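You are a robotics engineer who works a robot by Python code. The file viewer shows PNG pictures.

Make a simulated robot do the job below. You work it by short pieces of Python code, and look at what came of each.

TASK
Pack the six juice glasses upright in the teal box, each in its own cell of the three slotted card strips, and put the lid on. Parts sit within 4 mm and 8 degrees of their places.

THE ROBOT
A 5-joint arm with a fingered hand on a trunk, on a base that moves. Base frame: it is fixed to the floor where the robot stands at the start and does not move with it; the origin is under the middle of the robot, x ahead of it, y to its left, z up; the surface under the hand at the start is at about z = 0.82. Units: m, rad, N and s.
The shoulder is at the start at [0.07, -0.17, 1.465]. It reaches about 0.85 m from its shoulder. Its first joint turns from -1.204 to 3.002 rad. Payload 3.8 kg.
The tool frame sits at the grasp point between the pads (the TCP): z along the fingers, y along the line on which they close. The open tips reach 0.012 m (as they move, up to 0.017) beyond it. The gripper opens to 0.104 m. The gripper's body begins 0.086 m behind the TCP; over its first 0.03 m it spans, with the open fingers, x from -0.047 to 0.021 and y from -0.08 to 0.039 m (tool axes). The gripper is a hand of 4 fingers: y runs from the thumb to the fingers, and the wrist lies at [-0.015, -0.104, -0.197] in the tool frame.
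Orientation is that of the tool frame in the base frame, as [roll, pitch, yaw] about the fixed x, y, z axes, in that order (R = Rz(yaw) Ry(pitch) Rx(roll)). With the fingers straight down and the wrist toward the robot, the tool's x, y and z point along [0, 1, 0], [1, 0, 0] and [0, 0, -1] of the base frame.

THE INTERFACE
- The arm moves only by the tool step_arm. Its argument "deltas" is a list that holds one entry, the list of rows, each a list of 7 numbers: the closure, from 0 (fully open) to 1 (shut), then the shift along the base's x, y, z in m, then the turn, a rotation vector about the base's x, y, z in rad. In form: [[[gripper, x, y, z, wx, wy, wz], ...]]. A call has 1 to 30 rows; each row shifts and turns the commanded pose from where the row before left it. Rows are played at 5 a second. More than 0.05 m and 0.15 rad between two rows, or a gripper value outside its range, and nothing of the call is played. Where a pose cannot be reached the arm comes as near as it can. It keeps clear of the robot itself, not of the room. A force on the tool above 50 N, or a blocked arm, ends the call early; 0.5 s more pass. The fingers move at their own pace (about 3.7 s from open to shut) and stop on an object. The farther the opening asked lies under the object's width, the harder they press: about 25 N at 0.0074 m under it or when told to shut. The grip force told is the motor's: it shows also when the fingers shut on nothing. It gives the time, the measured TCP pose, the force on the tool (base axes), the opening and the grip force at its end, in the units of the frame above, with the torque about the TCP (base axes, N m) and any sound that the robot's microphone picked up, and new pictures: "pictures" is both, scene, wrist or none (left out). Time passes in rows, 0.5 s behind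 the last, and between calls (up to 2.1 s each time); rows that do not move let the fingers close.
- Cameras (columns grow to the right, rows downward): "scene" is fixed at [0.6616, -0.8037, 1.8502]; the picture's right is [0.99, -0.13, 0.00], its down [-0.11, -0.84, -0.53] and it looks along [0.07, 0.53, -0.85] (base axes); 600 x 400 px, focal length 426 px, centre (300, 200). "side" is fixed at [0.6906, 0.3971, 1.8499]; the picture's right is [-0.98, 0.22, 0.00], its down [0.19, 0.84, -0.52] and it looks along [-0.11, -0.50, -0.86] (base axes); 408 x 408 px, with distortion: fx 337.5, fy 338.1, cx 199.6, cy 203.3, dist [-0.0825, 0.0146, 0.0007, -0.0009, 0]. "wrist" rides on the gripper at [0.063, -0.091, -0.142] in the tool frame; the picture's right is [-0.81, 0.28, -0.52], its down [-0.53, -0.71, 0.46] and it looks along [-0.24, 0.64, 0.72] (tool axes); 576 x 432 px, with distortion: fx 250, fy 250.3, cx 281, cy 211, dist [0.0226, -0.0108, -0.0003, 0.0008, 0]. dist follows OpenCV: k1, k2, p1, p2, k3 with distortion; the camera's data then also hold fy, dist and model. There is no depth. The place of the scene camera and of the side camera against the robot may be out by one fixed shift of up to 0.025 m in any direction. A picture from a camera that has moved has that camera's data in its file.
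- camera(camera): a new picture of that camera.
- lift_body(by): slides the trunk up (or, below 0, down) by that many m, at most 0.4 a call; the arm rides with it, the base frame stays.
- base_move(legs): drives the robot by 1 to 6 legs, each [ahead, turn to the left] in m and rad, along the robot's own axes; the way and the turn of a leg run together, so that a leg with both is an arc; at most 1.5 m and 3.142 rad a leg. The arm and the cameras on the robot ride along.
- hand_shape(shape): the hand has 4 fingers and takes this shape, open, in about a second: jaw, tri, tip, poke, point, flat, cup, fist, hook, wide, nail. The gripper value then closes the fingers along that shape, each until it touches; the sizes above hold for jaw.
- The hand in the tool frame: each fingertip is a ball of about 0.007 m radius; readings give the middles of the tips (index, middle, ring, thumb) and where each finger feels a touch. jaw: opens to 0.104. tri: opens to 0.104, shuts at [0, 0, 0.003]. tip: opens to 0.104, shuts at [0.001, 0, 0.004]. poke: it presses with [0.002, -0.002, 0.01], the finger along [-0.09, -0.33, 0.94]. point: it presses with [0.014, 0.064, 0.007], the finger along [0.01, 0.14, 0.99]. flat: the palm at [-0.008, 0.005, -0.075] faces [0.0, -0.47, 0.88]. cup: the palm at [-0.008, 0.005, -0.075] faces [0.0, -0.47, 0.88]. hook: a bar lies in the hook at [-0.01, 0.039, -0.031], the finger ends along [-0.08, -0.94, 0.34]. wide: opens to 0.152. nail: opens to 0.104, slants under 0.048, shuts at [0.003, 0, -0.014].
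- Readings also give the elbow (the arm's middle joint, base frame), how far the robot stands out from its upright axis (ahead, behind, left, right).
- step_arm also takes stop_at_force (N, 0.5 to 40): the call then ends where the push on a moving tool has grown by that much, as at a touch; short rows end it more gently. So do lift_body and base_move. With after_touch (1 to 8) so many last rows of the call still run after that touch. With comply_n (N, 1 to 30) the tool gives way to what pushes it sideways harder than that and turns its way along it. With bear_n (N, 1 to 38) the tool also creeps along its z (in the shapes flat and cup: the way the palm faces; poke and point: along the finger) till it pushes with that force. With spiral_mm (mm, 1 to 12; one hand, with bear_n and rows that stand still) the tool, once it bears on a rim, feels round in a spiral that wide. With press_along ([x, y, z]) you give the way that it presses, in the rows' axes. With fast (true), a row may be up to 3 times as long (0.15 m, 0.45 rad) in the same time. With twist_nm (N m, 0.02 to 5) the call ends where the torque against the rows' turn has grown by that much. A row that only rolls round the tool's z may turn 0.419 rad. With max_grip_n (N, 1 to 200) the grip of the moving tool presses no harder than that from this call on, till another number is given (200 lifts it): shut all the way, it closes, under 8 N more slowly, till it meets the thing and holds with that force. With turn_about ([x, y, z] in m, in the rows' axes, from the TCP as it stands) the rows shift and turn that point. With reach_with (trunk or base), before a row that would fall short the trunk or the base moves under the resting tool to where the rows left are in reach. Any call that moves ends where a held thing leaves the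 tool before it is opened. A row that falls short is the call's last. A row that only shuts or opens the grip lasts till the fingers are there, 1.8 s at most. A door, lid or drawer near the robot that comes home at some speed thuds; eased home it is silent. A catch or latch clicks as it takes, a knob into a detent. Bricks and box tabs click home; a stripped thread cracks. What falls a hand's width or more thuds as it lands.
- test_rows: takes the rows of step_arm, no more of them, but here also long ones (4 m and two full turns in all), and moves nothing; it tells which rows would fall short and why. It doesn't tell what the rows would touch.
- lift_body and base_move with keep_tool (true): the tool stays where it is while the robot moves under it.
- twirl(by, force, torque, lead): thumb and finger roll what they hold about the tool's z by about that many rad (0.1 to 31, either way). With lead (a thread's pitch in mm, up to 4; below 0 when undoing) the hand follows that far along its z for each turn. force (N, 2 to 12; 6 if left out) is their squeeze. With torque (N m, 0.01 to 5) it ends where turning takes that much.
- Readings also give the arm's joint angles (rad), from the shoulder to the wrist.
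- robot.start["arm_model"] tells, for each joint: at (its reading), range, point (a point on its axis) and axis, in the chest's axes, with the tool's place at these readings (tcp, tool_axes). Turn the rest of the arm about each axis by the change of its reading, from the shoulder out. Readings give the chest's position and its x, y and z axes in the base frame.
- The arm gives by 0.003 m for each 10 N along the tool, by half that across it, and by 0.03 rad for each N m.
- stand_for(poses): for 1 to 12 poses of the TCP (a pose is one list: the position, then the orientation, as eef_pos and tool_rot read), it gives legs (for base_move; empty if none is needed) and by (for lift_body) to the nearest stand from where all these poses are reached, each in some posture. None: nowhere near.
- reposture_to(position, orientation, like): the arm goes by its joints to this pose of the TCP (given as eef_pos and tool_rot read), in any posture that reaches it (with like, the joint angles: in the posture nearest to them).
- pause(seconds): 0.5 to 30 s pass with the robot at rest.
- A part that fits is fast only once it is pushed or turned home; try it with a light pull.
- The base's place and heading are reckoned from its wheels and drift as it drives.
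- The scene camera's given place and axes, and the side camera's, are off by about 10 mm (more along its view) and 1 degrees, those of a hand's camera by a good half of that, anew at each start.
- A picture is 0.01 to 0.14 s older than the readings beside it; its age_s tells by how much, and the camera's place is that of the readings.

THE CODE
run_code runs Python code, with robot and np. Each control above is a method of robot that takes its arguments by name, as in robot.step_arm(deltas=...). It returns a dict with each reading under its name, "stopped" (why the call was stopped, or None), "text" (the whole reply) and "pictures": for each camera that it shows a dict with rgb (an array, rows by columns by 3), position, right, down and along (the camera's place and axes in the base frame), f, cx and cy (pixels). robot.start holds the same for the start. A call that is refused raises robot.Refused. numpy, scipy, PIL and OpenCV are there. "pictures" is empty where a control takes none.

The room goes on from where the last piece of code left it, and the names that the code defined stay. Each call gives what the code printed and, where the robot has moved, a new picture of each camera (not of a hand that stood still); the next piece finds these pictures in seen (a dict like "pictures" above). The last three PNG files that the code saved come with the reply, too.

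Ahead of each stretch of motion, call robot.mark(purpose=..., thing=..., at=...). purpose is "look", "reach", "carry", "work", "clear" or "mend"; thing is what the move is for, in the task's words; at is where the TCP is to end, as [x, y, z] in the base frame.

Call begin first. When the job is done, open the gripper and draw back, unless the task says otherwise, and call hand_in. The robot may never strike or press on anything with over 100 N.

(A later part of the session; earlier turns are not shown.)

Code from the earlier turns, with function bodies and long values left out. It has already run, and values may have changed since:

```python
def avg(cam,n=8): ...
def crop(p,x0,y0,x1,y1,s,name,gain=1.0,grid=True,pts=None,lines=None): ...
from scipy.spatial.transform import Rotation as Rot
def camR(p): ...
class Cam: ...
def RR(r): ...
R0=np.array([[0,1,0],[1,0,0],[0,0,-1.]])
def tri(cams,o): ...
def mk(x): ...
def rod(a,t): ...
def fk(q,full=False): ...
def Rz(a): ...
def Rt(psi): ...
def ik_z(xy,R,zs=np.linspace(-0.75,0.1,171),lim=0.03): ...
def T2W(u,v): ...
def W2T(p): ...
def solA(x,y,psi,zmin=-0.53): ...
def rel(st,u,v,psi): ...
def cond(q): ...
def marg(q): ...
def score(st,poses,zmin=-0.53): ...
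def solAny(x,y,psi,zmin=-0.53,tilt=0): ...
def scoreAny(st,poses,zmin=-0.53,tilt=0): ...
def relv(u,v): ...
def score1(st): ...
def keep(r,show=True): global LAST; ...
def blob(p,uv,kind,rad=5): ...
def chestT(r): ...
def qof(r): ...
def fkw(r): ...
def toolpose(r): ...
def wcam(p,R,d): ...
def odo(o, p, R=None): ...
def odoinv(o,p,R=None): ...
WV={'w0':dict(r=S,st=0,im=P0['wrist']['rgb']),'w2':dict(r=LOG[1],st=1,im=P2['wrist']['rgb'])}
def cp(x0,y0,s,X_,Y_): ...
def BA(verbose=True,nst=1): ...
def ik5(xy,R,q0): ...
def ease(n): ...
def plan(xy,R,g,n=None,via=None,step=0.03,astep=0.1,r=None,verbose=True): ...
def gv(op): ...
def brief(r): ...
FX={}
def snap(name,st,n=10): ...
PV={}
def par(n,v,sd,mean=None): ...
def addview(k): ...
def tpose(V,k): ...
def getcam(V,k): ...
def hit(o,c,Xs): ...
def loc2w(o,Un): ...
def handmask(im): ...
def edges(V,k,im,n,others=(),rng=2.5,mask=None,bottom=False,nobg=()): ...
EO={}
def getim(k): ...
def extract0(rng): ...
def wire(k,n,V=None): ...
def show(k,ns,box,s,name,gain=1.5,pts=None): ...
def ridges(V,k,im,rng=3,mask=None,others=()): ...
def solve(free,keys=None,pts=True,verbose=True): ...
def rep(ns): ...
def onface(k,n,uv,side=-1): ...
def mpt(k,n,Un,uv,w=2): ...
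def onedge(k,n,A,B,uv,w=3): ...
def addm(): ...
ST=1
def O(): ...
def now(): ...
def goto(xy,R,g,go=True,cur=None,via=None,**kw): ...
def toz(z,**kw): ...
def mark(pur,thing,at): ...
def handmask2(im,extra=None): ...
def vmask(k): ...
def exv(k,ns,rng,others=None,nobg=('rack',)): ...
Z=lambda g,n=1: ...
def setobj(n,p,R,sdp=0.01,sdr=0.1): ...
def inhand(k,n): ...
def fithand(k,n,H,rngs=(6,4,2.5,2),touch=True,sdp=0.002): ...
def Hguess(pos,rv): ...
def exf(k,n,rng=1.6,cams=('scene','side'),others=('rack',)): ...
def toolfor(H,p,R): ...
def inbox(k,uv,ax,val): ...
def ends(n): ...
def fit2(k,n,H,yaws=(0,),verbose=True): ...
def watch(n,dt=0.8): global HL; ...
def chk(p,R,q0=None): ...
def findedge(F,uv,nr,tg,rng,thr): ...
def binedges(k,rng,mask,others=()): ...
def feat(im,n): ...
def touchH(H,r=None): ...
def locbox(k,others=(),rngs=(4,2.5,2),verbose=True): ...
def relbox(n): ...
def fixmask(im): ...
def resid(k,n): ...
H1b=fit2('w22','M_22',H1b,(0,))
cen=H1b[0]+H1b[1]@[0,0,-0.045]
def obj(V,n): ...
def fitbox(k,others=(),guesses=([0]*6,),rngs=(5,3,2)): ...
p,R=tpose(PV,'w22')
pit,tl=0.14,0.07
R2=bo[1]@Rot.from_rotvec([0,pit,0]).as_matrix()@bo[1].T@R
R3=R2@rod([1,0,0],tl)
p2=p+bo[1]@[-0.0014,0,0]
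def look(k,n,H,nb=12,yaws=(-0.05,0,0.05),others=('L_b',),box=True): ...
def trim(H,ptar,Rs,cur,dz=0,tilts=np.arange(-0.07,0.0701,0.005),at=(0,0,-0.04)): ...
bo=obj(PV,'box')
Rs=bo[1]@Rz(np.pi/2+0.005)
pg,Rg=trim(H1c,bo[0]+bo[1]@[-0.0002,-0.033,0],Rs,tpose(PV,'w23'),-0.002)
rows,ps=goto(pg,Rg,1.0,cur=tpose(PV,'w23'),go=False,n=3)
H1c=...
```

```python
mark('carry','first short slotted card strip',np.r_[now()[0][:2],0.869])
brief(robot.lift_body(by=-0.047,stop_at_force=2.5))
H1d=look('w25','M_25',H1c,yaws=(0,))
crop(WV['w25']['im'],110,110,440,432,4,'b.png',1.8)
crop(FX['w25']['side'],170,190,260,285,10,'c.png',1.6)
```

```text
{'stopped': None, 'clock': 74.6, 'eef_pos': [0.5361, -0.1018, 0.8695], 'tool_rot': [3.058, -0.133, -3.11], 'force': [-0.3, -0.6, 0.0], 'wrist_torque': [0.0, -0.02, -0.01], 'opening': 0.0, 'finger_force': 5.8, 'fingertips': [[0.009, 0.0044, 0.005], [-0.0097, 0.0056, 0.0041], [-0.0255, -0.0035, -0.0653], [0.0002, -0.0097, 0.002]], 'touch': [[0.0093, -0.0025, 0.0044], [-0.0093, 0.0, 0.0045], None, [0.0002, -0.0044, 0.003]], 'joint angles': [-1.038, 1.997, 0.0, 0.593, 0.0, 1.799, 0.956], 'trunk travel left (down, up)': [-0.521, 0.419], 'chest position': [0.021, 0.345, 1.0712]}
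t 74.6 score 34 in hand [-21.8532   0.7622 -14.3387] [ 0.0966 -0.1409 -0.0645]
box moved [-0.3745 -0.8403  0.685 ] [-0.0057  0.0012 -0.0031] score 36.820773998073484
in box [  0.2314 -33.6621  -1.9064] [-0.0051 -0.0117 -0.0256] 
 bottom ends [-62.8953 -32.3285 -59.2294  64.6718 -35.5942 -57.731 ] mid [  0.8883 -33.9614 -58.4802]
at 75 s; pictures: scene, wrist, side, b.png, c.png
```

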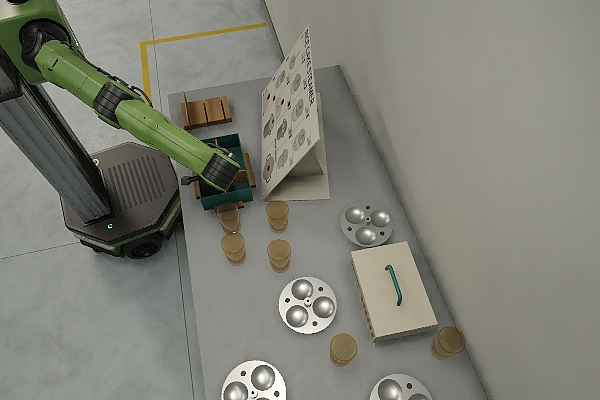

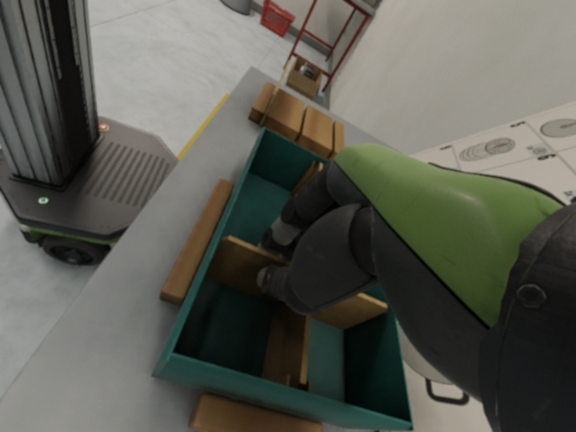

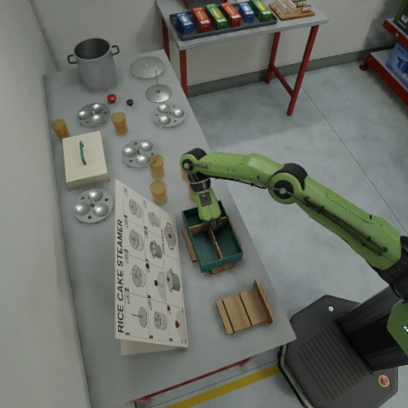

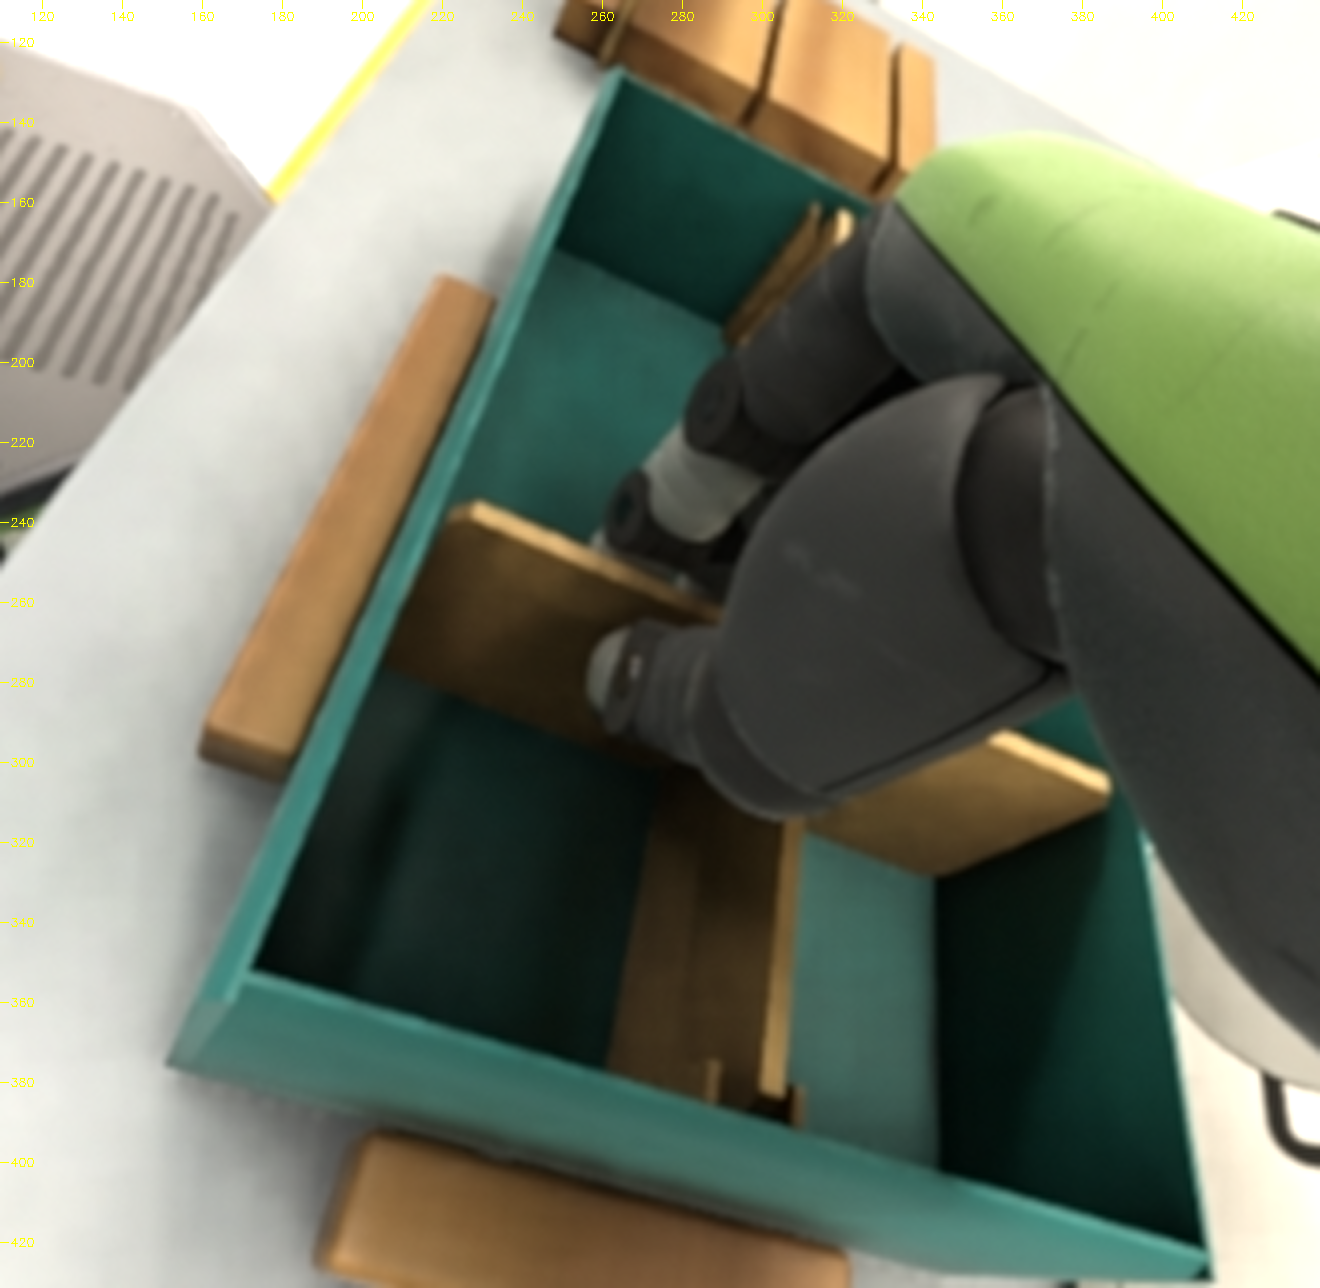

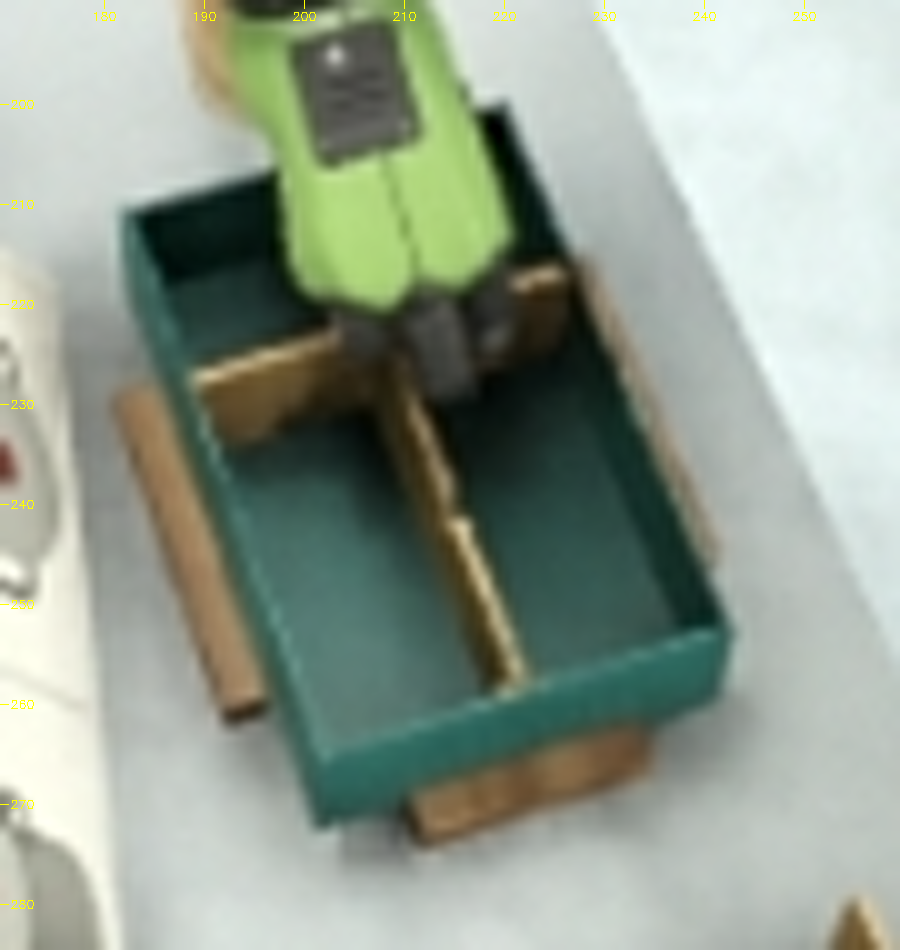

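```python
mark('clear','first short slotted card strip',np.r_[now()[0][:2],1.11])
brief(robot.step_arm(deltas=Z(gv(0.022))))
o=obj(PV,'N');pgN=o[0]+o[1]@[0.0,-0.021,-0.0135];RgN=Rt(PV['N'][3]-0.03)@rod([1,0,0],-0.05)
rows,ps=goto(pgN,RgN,gv(0.022),go=False)
up=0.908-ps[:,2].min();print(up)
brief(robot.lift_body(by=float(up)))
snap('w26',1);addview('w26')
PV['bd'][:]=0;bo=obj(PV,'box')
par('M_b',np.r_[bo[0]+bo[1]@[0.0005,-0.0337,-0.002],PV['box'][3]+np.pi/2-0.02,0,0],[0.001,0.001,0.001,0.1,0.002,0.02])
for rng in(3,2):
    EO['w26','M_b']=edges(PV,'w26',getim('w26'),'M_b',['L_b'],rng,vmask('w26'),bottom=True);exf('w26','M_b',others=())
    solve(['M_b'],[kk for kk in EO if kk[1]=='M_b'],False)
relbox('M_b')
crop(FX['w26']['scene'],180,120,270,220,10,'c.png',1.4,lines=wire('scene','M_b'))
show('w26',['M_b','bin'],(140,250,380,432),5,'a.png')
```

```text
{'stopped': None, 'clock': 76.0, 'eef_pos': [0.536, -0.1019, 0.8692], 'tool_rot': [3.058, -0.133, -3.11], 'force': [0.6, 0.1, -0.2], 'mean force': [-0.09, -0.12, 0.08], 'wrist_torque': [0.0, 0.03, -0.03], 'opening': 0.0214, 'finger_force': 0.1, 'fingertips': [[0.0092, 0.0181, 0.0046], [-0.0087, 0.0181, 0.0037], [-0.0252, -0.0071, -0.0555], [0.0, -0.019, 0.0028]], 'joint angles': [-1.038, 1.995, 0.0, 0.595, 0.0, 1.799, 0.956], "joints allow a turn about the tool's z of": [0.0, 0.0], 'trunk travel left (down, up)': [-0.521, 0.419], 'chest position': [0.0211, 0.345, 1.0712]}
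n 21 z [0.844 0.816 0.789 0.763 0.738 0.715 0.694 0.675 0.66  0.648 0.639 0.634 0.634 0.638 0.646 0.657 0.672 0.688 0.702 0.713 0.719] q [-0.9361  1.9141  2.4474 -1.0228  2.0841] marg 0.066 cond 0.141
0.2740297993272881
{'stopped': None, 'clock': 79.4, 'eef_pos': [0.5365, -0.1004, 1.1425], 'tool_rot': [3.057, -0.135, -3.11], 'force': [0.3, 0.0, 0.5], 'wrist_torque': [0.0, 0.0, 0.01], 'opening': 0.0214, 'finger_force': 0.0, 'fingertips': [[0.0092, 0.0181, 0.0046], [-0.0087, 0.0181, 0.0037], [-0.0252, -0.0071, -0.0555], [0.0, -0.019, 0.0028]], 'joint angles': [-1.037, 1.995, 0.0, 0.595, 0.0, 1.799, 0.958], 'trunk travel left (down, up)': [-0.795, 0.145], 'chest position': [0.0211, 0.3454, 1.3437]}
w26/M_b n38 -0.05/0.12; scene:w26/M_b n31 0.05/0.22; side:w26/M_b n23 -0.27/0.38; cost 14.204870439490556
w26/M_b n38 -0.05/0.12; scene:w26/M_b n31 0.06/0.22; side:w26/M_b n23 -0.27/0.38; cost 14.153489988183972
in box [  0.5349 -33.4986  -1.0709] [-0.0102  0.0001 -0.0256] 
 bottom ends [-63.2652 -32.4394 -57.6492  64.3106 -35.7064 -57.6435] mid [  0.5227 -34.0729 -57.6464]
at 79 s; pictures: scene, wrist, side, c.png, a.png
```

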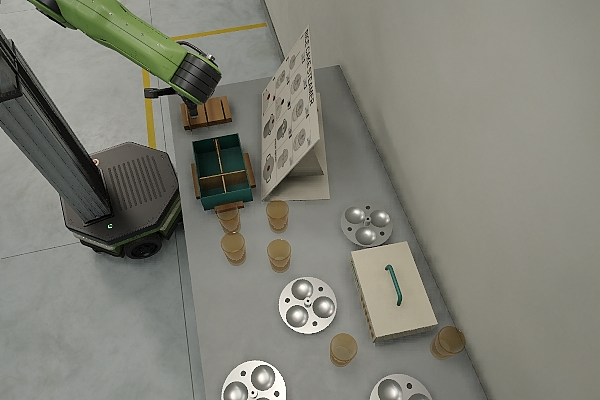

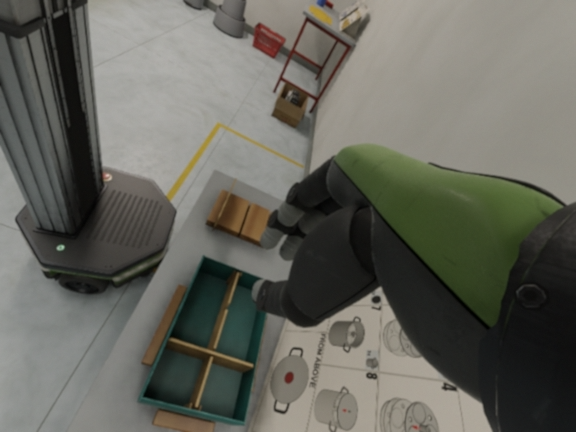

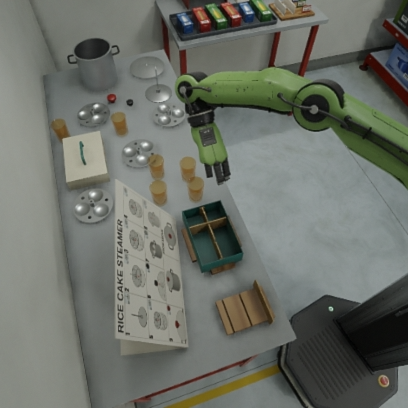

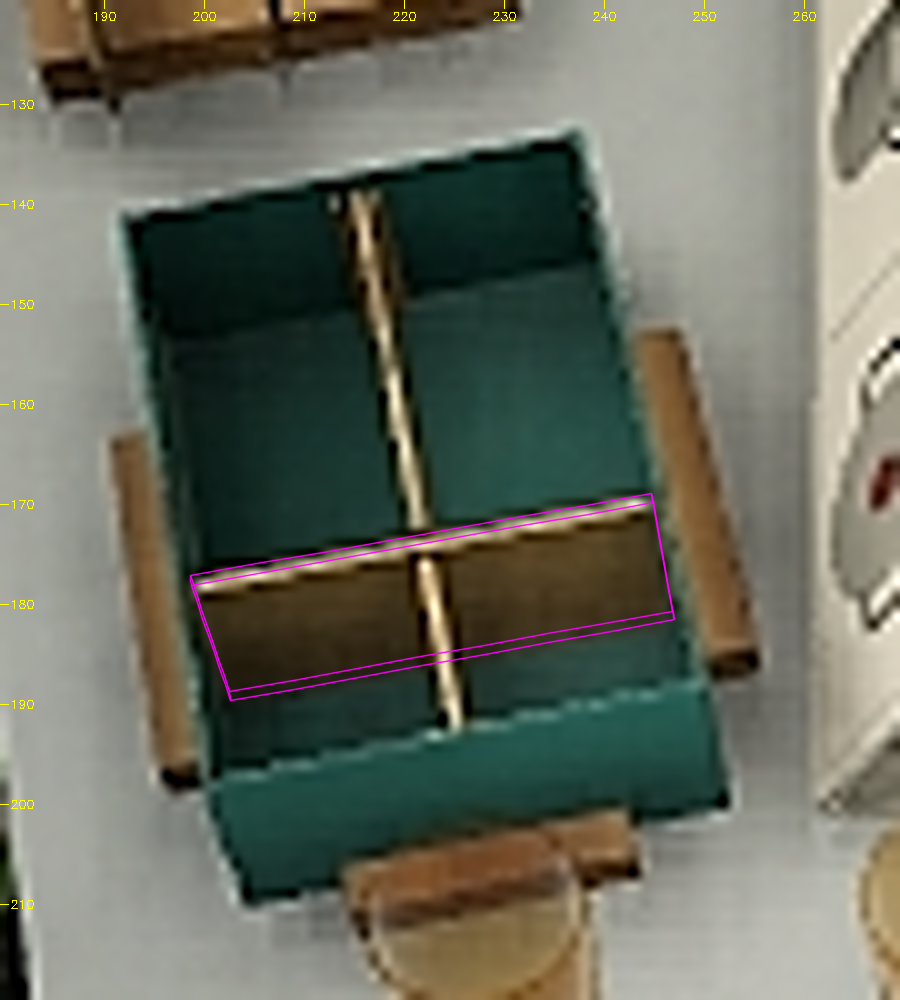

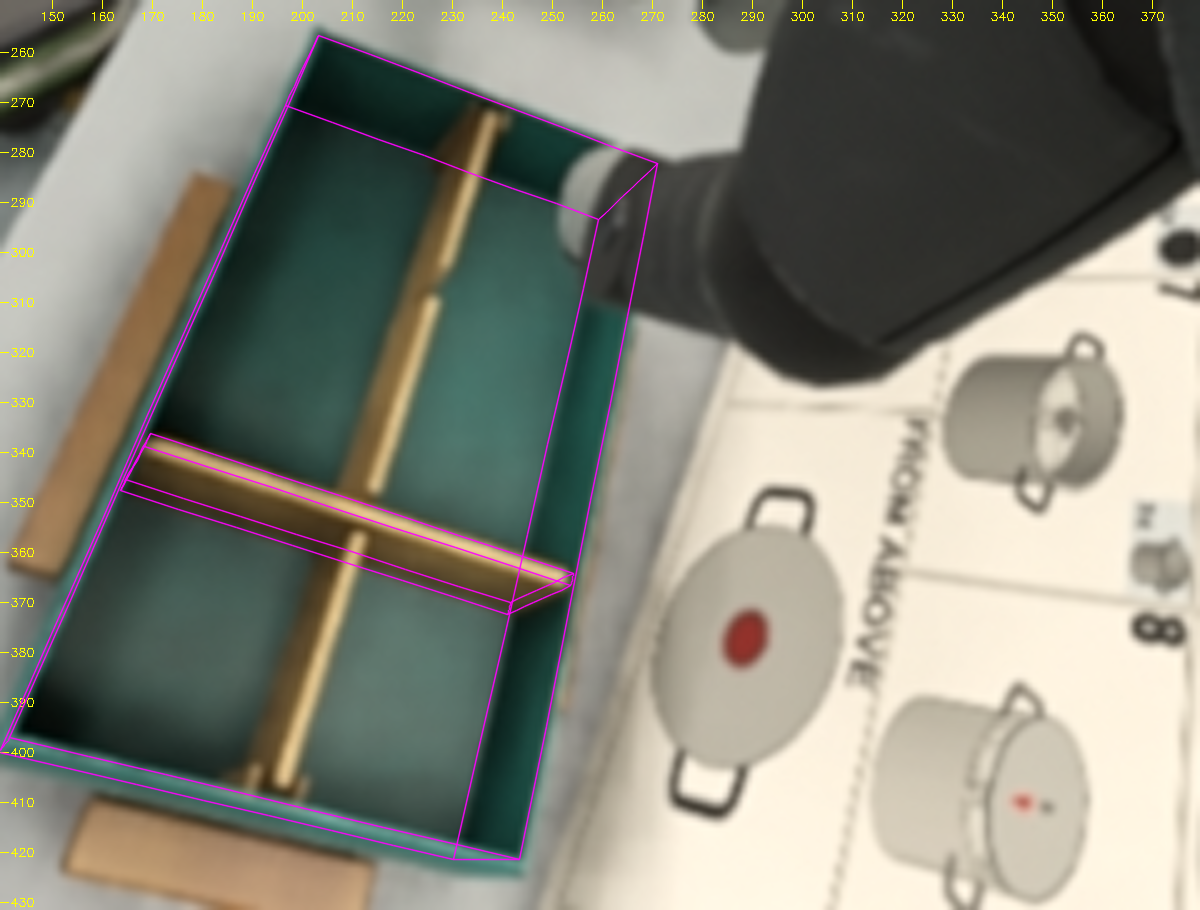

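```python
o=obj(PV,'N');pgN=o[0]+o[1]@[0.0,-0.0225,-0.0135]
mark('reach','second short slotted card strip',np.r_[pgN[:2],0.868])
goto(pgN,RgN,gv(0.022))
toz(0.868)
snap('w27',1);addview('w27')
for rng in (4,2):
    exv('w27',['rack','N'],rng); sd=solve(['ew27','N'],[kk for kk in EO if kk[1]=='N' or kk[0]=='w27'],False,verbose=False)
rep(['N','ew27'])
p,R=tpose(PV,'w27');o=obj(PV,'N');e=(p-o[0])@o[1];print('tcp in strip',e,Rot.from_matrix(R@(o[1]@R0).T).as_rotvec())
show('w27',['N'],(100,150,420,400),4,'a.png')
```

```text
n 21 z [1.117 1.089 1.062 1.036 1.011 0.988 0.967 0.948 0.932 0.92  0.911 0.907 0.906 0.909 0.917 0.928 0.943 0.958 0.973 0.984 0.99 ] q [-0.9341  1.8956  2.4411 -1.0166  2.0656] marg 0.072 cond 0.141
{'stopped': None, 'clock': 84.1, 'eef_pos': [0.4588, 0.1542, 0.9901], 'tool_rot': [3.086, -0.004, 1.656], 'force': [0.4, -0.4, 0.6], 'wrist_torque': [0.0, 0.01, 0.02], 'opening': 0.0215, 'finger_force': 0.1, 'fingertips': [[0.0092, 0.0181, 0.0046], [-0.0087, 0.0181, 0.0037], [-0.0252, -0.0071, -0.0555], [0.0, -0.019, 0.0028]], 'joint angles': [-0.922, 1.864, 0.0, 2.449, 0.0, -1.023, 2.039], "joints allow a turn about the tool's z of": [0.0, 0.0], 'trunk travel left (down, up)': [-0.795, 0.145], 'chest position': [0.0204, 0.3452, 1.3425]}
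err [-1.4441 -0.772 ] [ 0.0045 -0.0058 -0.0051] z 0.9901423779453045
{'stopped': None, 'clock': 86.0, 'eef_pos': [0.4589, 0.1553, 0.8684], 'tool_rot': [3.087, -0.002, 1.657], 'force': [-0.6, -0.2, -0.4], 'wrist_torque': [0.02, -0.02, -0.02], 'opening': 0.0215, 'finger_force': 0.1, 'fingertips': [[0.0092, 0.0181, 0.0046], [-0.0087, 0.0181, 0.0037], [-0.0252, -0.0071, -0.0555], [0.0, -0.019, 0.0028]], 'joint angles': [-0.927, 1.876, 0.0, 2.447, 0.0, -1.021, 2.047], 'trunk travel left (down, up)': [-0.673, 0.267], 'chest position': [0.0208, 0.3457, 1.2204]}
N [0.4647 0.1681 0.8798 0.1142 0.0004 0.0023] [0.0001 0.0001 0.0002 0.0009 0.0018 0.0029]
ew27 [ 0.0004  0.0006  0.0008  0.0003 -0.0003  0.0002] [0.0003 0.0001 0.0003 0.001  0.0009 0.0009]
tcp in strip [-0.0007 -0.0218 -0.0111] [ 0.0069 -0.0562 -0.033 ]
at 86 s; pictures: scene, wrist, side, a.png
```

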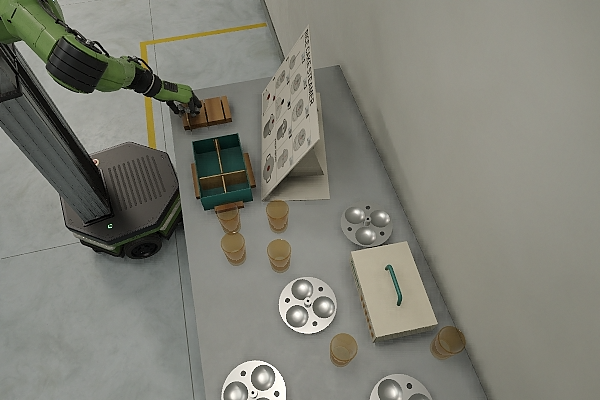

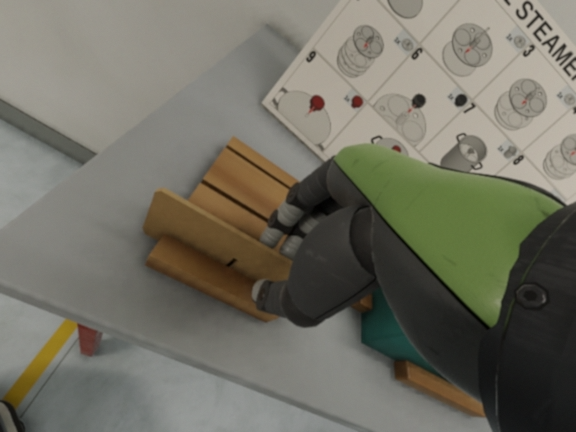

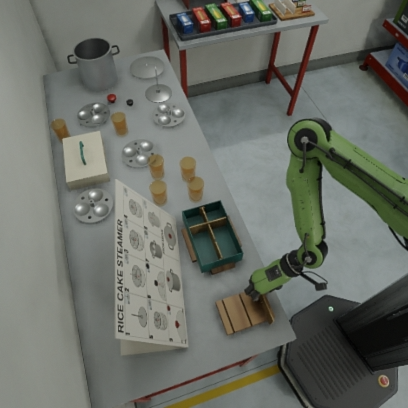

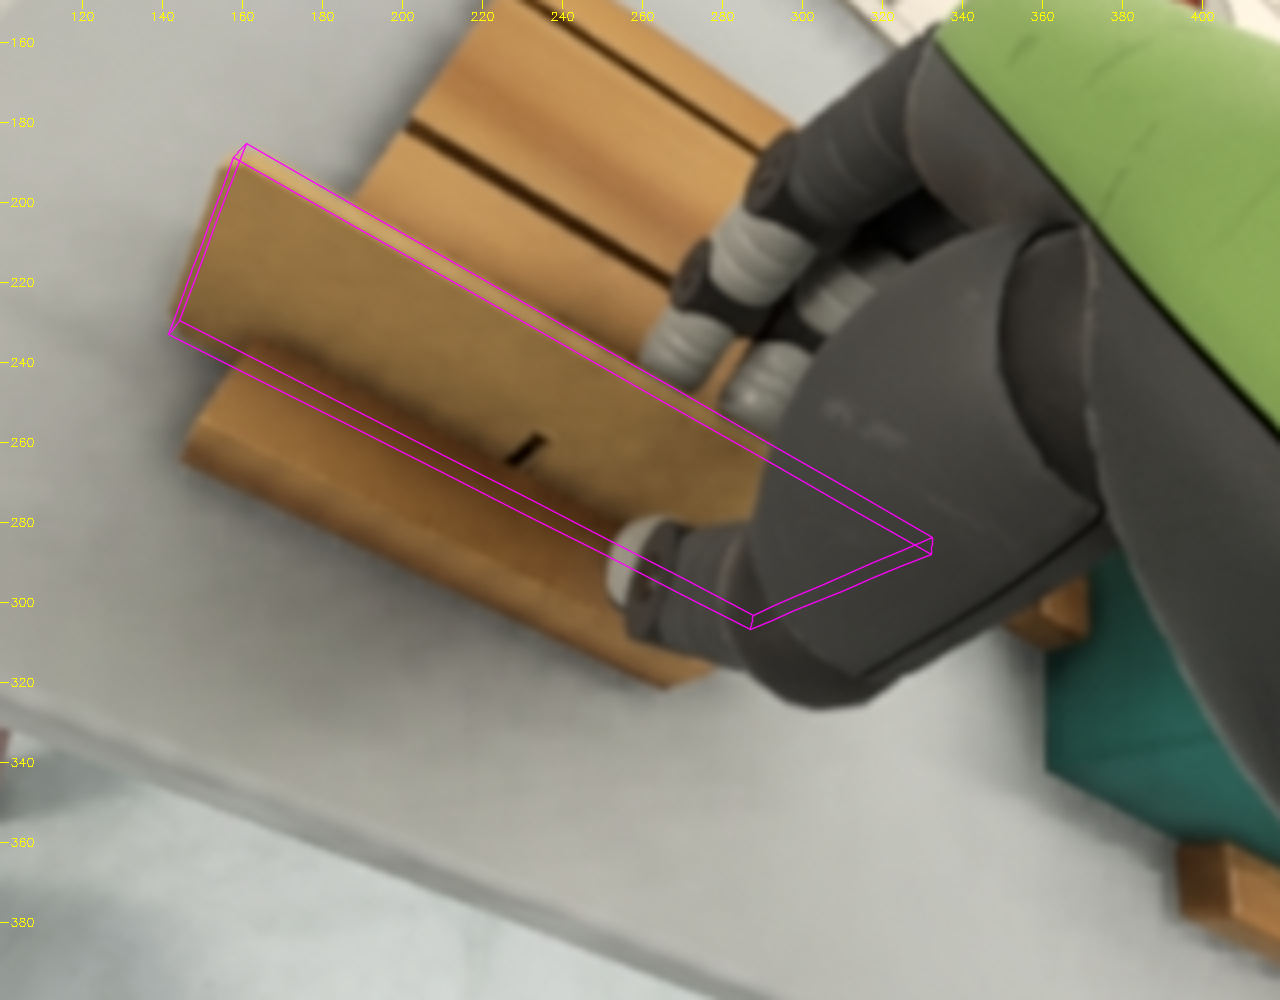

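```python
for k in('w27','w18','w7','w3'): resid(k,'N')
resid('w18','M')
for a,b in [(220,170),(171,315),(536,433),(548,440),(505,460),(516,467)]: print(onface('w27','N',cp(100,150,4,a,b))*1000)
HN=inhand('w27','N')
brief(robot.step_arm(deltas=Z(1.0),max_grip_n=7))
slot2=bo[0]+bo[1]@[0.0003,0.0328,-0.002];Rs=bo[1]@Rz(np.pi/2)
pg,Rg=toolfor(Hguess(HN[0],[0.1,0.02,-0.08]),slot2,Rs)
rows,ps=goto(pg,Rg,1.0,go=False)
mark('carry','second short slotted card strip',pg)
brief(robot.lift_body(by=float(0.947-ps[:,2].min())))
H2=look('w28','N_28',HN,yaws=(-0.15,-0.1,-0.05,0,0.05),box=False,nb=16)
show('w28',['N_28'],(110,170,350,340),6,'a.png')
```

```text
w27 {(-1, 0, -1): (1, 0.74), (-1, 0, 1): (12, -0.01), (1, 0, 1): (2, 0.04), (-1, 1, 0): (9, -1.83)}
w18 {(-1, 0, -1): (1, 0.79), (-1, 0, 1): (24, 0.05), (1, 0, 1): (8, 0.23), (-1, -1, 0): (15, 0.03), (1, 1, 0): (8, -0.02)}
w7 {(-1, 0, 1): (1, -0.08), (1, 0, -1): (1, 0.26), (1, 0, 1): (6, -0.11), (1, 1, 0): (2, 0.73)}
w3 {(-1, 0, 1): (1, -0.32), (1, 0, -1): (1, 0.25), (1, 0, 1): (19, 0.0)}
w18 {(-1, 0, -1): (1, 0.25), (-1, 0, 1): (8, 0.0), (1, 0, 1): (3, -0.0), (-1, -1, 0): (13, -0.09), (1, 1, 0): (11, -0.07)}
[-1.5959 64.8404 -4.2704]
[ -1.5959  64.4521 -49.9125]
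[ -1.5959   2.4892 -27.1761]
[ -1.5959  -0.0197 -27.3476]
[ -1.5959   2.5955 -40.8932]
[ -1.5959   0.0851 -41.3162]
{'stopped': None, 'clock': 87.3, 'eef_pos': [0.4591, 0.1549, 0.8682], 'tool_rot': [3.087, -0.002, 1.657], 'force': [-0.5, -0.1, 0.2], 'mean force': [-0.08, -0.02, 0.39], 'wrist_torque': [0.0, 0.01, 0.01], 'opening': 0.0006, 'finger_force': 7.1, 'fingertips': [[0.0077, 0.0057, 0.0048], [-0.0086, 0.0058, 0.0044], [-0.025, -0.0076, -0.0568], [0.0009, -0.008, 0.0024]], 'touch': [[0.0079, 0.0005, 0.0037], [-0.0094, 0.0005, 0.0044], None, [0.0001, -0.0035, 0.003]], 'joint angles': [-0.927, 1.874, 0.0, 2.445, 0.0, -1.021, 2.047], "joints allow a turn about the tool's z of": [0.0, 0.0], 'trunk travel left (down, up)': [-0.673, 0.267], 'chest position': [0.0209, 0.3454, 1.2204]}
n 21 z [0.862 0.854 0.843 0.831 0.819 0.81  0.803 0.8   0.801 0.804 0.812 0.822 0.835 0.851 0.868 0.887 0.908 0.928 0.947 0.965 0.978] q [-0.9114  2.001   0.9463  1.4239  0.9374] marg 0.094 cond 0.142
{'stopped': None, 'clock': 89.5, 'eef_pos': [0.4576, 0.1526, 1.014], 'tool_rot': [3.087, -0.002, 1.655], 'force': [0.3, 0.2, -0.3], 'wrist_torque': [-0.01, -0.01, -0.01], 'opening': 0.0001, 'finger_force': 7.3, 'fingertips': [[0.0081, 0.0053, 0.004], [-0.0087, 0.0046, 0.0038], [-0.025, -0.0047, -0.066], [0.0009, -0.008, 0.0024]], 'touch': [[0.0082, -0.0003, 0.0049], [-0.0088, 0.0003, 0.0043], None, [0.0, -0.003, 0.0029]], 'joint angles': [-0.925, 1.873, 0.0, 2.445, 0.0, -1.019, 2.046], 'trunk travel left (down, up)': [-0.82, 0.12], 'chest position': [0.0213, 0.3448, 1.3669]}
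t 89.5 score 46 in hand [ 23.0125   0.045  -11.2683] [0.0705 0.0018 0.0108]
at 89 s; pictures: scene, wrist, side, a.png
```

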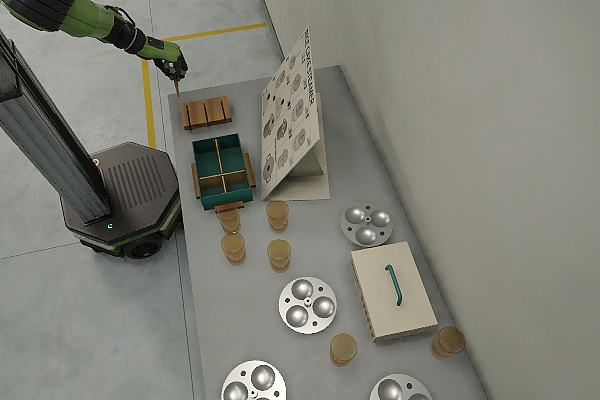

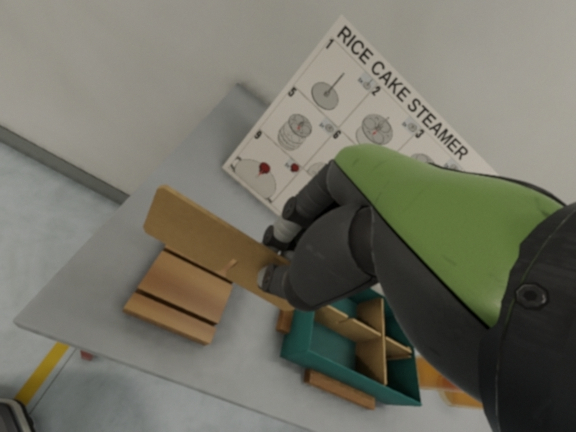

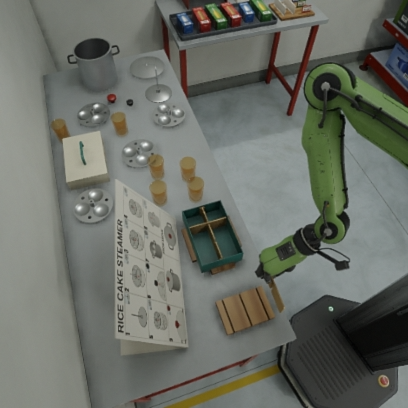

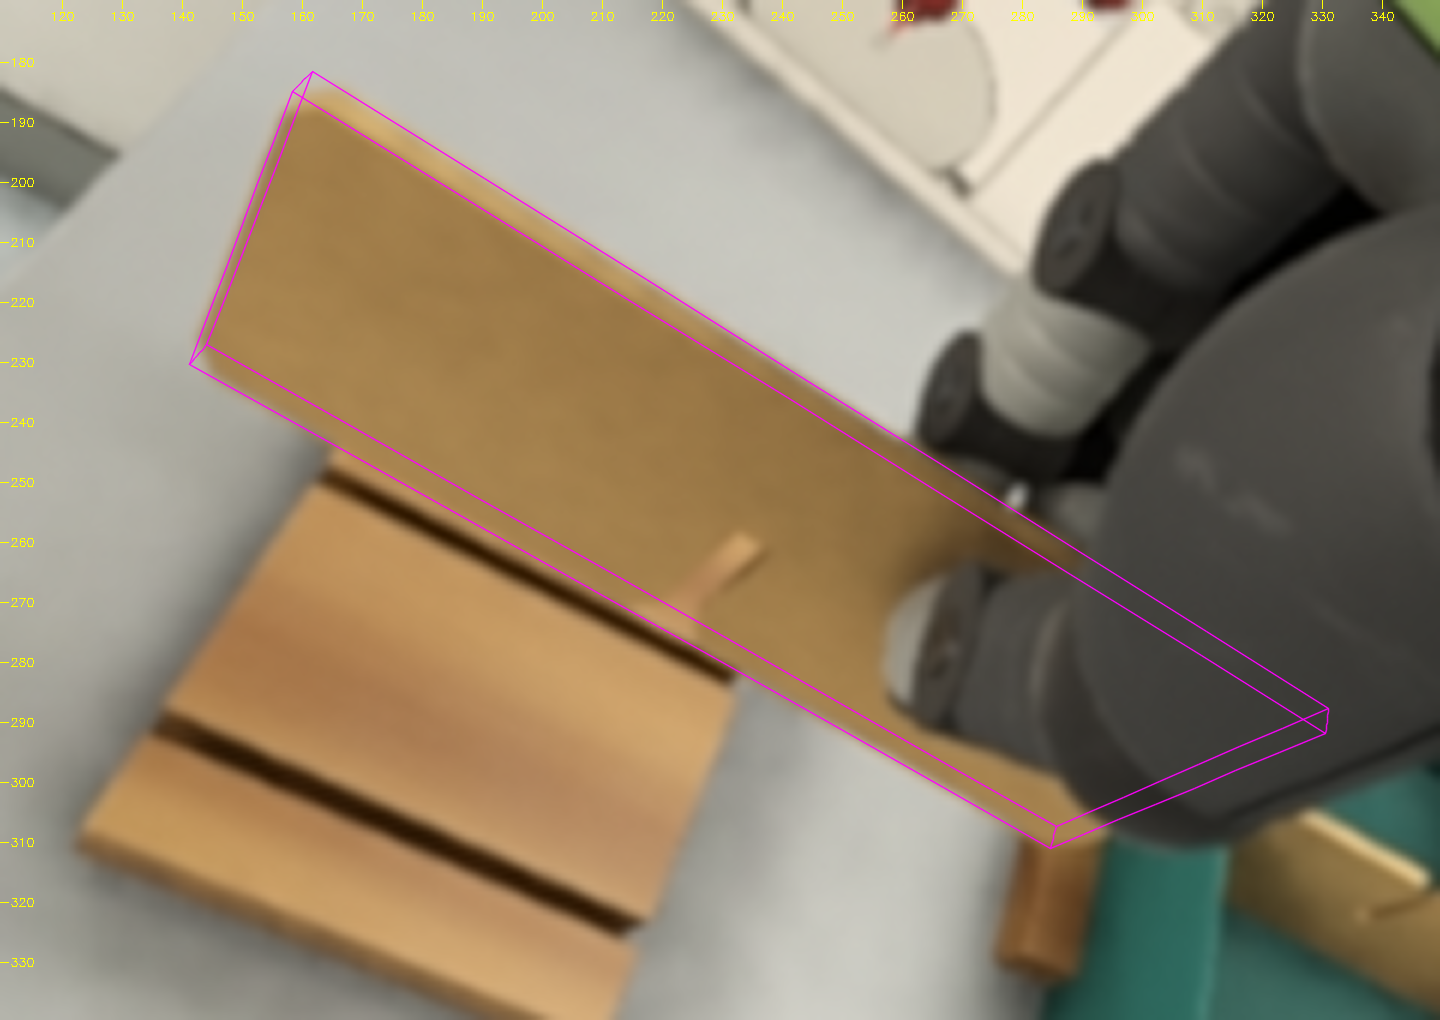

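```python
PV['sS'][2]=0.1285
H2=fit2('w28','N_28',touchH((H2[0],H2[1])),(0,))
pg,Rg=toolfor(H2,slot2,Rs)
rows,ps=goto(pg,Rg,1.0,go=False);assert ps[:,2].min()>0.935
goto(pg,Rg,1.0)
toz(0.942)
H2=look('w29','N_29',H2,nb=16,others=('L_b','M_b'))
def fuse(k,n,others=('M_b',)):
    for rng in(2,1.6):
        exf(k,n,rng,others=others);solve([n],[kk for kk in EO if kk[1]==n],False,rng<2)
    relbox(n);H=inhand(k,n);print(H[0]*1000,Rot.from_matrix(H[1]@R0).as_rotvec());return H
show('w29',['N_29','bin'],(100,130,400,432),4,'a.png')
crop(FX['w29']['scene'],180,110,270,210,10,'c.png',1.4,lines=wire('scene','N_29'))
crop(FX['w29']['side'],170,190,260,285,10,'b.png',1.6,lines=wire('side','N_29'))
```

```text
t 89.5 score 46 in hand [ 22.7019   0.2996 -10.8552] [0.0721 0.0005 0.0117]
n 22 z [1.009 1.001 0.991 0.98  0.969 0.959 0.953 0.949 0.949 0.952 0.958 0.967 0.979 0.993 1.009 1.026 1.045 1.064 1.083 1.102 1.118 1.13 ] q [-0.9551  2.0567  0.9111  1.4821  0.8879] marg 0.093 cond 0.143
n 22 z [1.009 1.001 0.991 0.98  0.969 0.959 0.953 0.949 0.949 0.952 0.958 0.967 0.979 0.993 1.009 1.026 1.045 1.064 1.083 1.102 1.118 1.13 ] q [-0.9551  2.0567  0.9111  1.4821  0.8879] marg 0.093 cond 0.143
{'stopped': None, 'clock': 94.3, 'eef_pos': [0.5753, -0.0292, 1.1311], 'tool_rot': [3.076, 0.006, -3.007], 'force': [-0.1, 0.7, 0.0], 'wrist_torque': [-0.01, -0.02, 0.0], 'opening': 0.0001, 'finger_force': 7.1, 'fingertips': [[0.0085, 0.0051, 0.0043], [-0.0087, 0.0046, 0.0038], [-0.0248, -0.0039, -0.0658], [0.0009, -0.008, 0.0024]], 'touch': [[0.0083, 0.0006, 0.0035], [-0.0092, -0.0009, 0.0043], None, [0.0, -0.0031, 0.0027]], 'joint angles': [-0.96, 2.056, 0.0, 0.92, 0.0, 1.464, 0.88], "joints allow a turn about the tool's z of": [0.0, 0.0], 'trunk travel left (down, up)': [-0.82, 0.12], 'chest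 position': [0.0207, 0.3468, 1.3718]}
err [0.4915 2.3329] [-0.0058 -0.0059  0.0027] z 1.1309509842974697
{'stopped': None, 'clock': 97.0, 'eef_pos': [0.5751, -0.0293, 0.9424], 'tool_rot': [3.068, 0.006, -3.007], 'force': [-0.1, 0.6, -0.6], 'wrist_torque': [0.01, 0.02, 0.02], 'opening': 0.0001, 'finger_force': 6.9, 'fingertips': [[0.0079, 0.0054, 0.0035], [-0.0087, 0.0046, 0.0038], [-0.0248, -0.0039, -0.0658], [0.0009, -0.008, 0.0024]], 'touch': [[0.0086, 0.001, 0.0045], [-0.0084, -0.0011, 0.0034], None, [-0.0011, -0.003, 0.0029]], 'joint angles': [-0.958, 2.054, 0.0, 0.918, 0.0, 1.471, 0.881], 'trunk travel left (down, up)': [-0.635, 0.305], 'chest position': [0.0208, 0.3449, 1.1811]}
t 97.0 score 46 in hand [ 22.6161   0.3872 -11.1744] [ 0.0804 -0.0168  0.0272]
box moved [-0.2176 -0.0417 -0.3219] [ 0.0002  0.0023 -0.0031] score 27.279290570181583
in box [ 0.4214 34.0997 71.0023] [-0.0084 -0.0235 -0.0103] 
 bottom ends [-62.4809  34.2754  12.9294  65.9768  32.9626  15.9534] mid [ 1.748  33.619  14.4414]
at 97 s; pictures: scene, wrist, side, a.png, c.png, b.png
```

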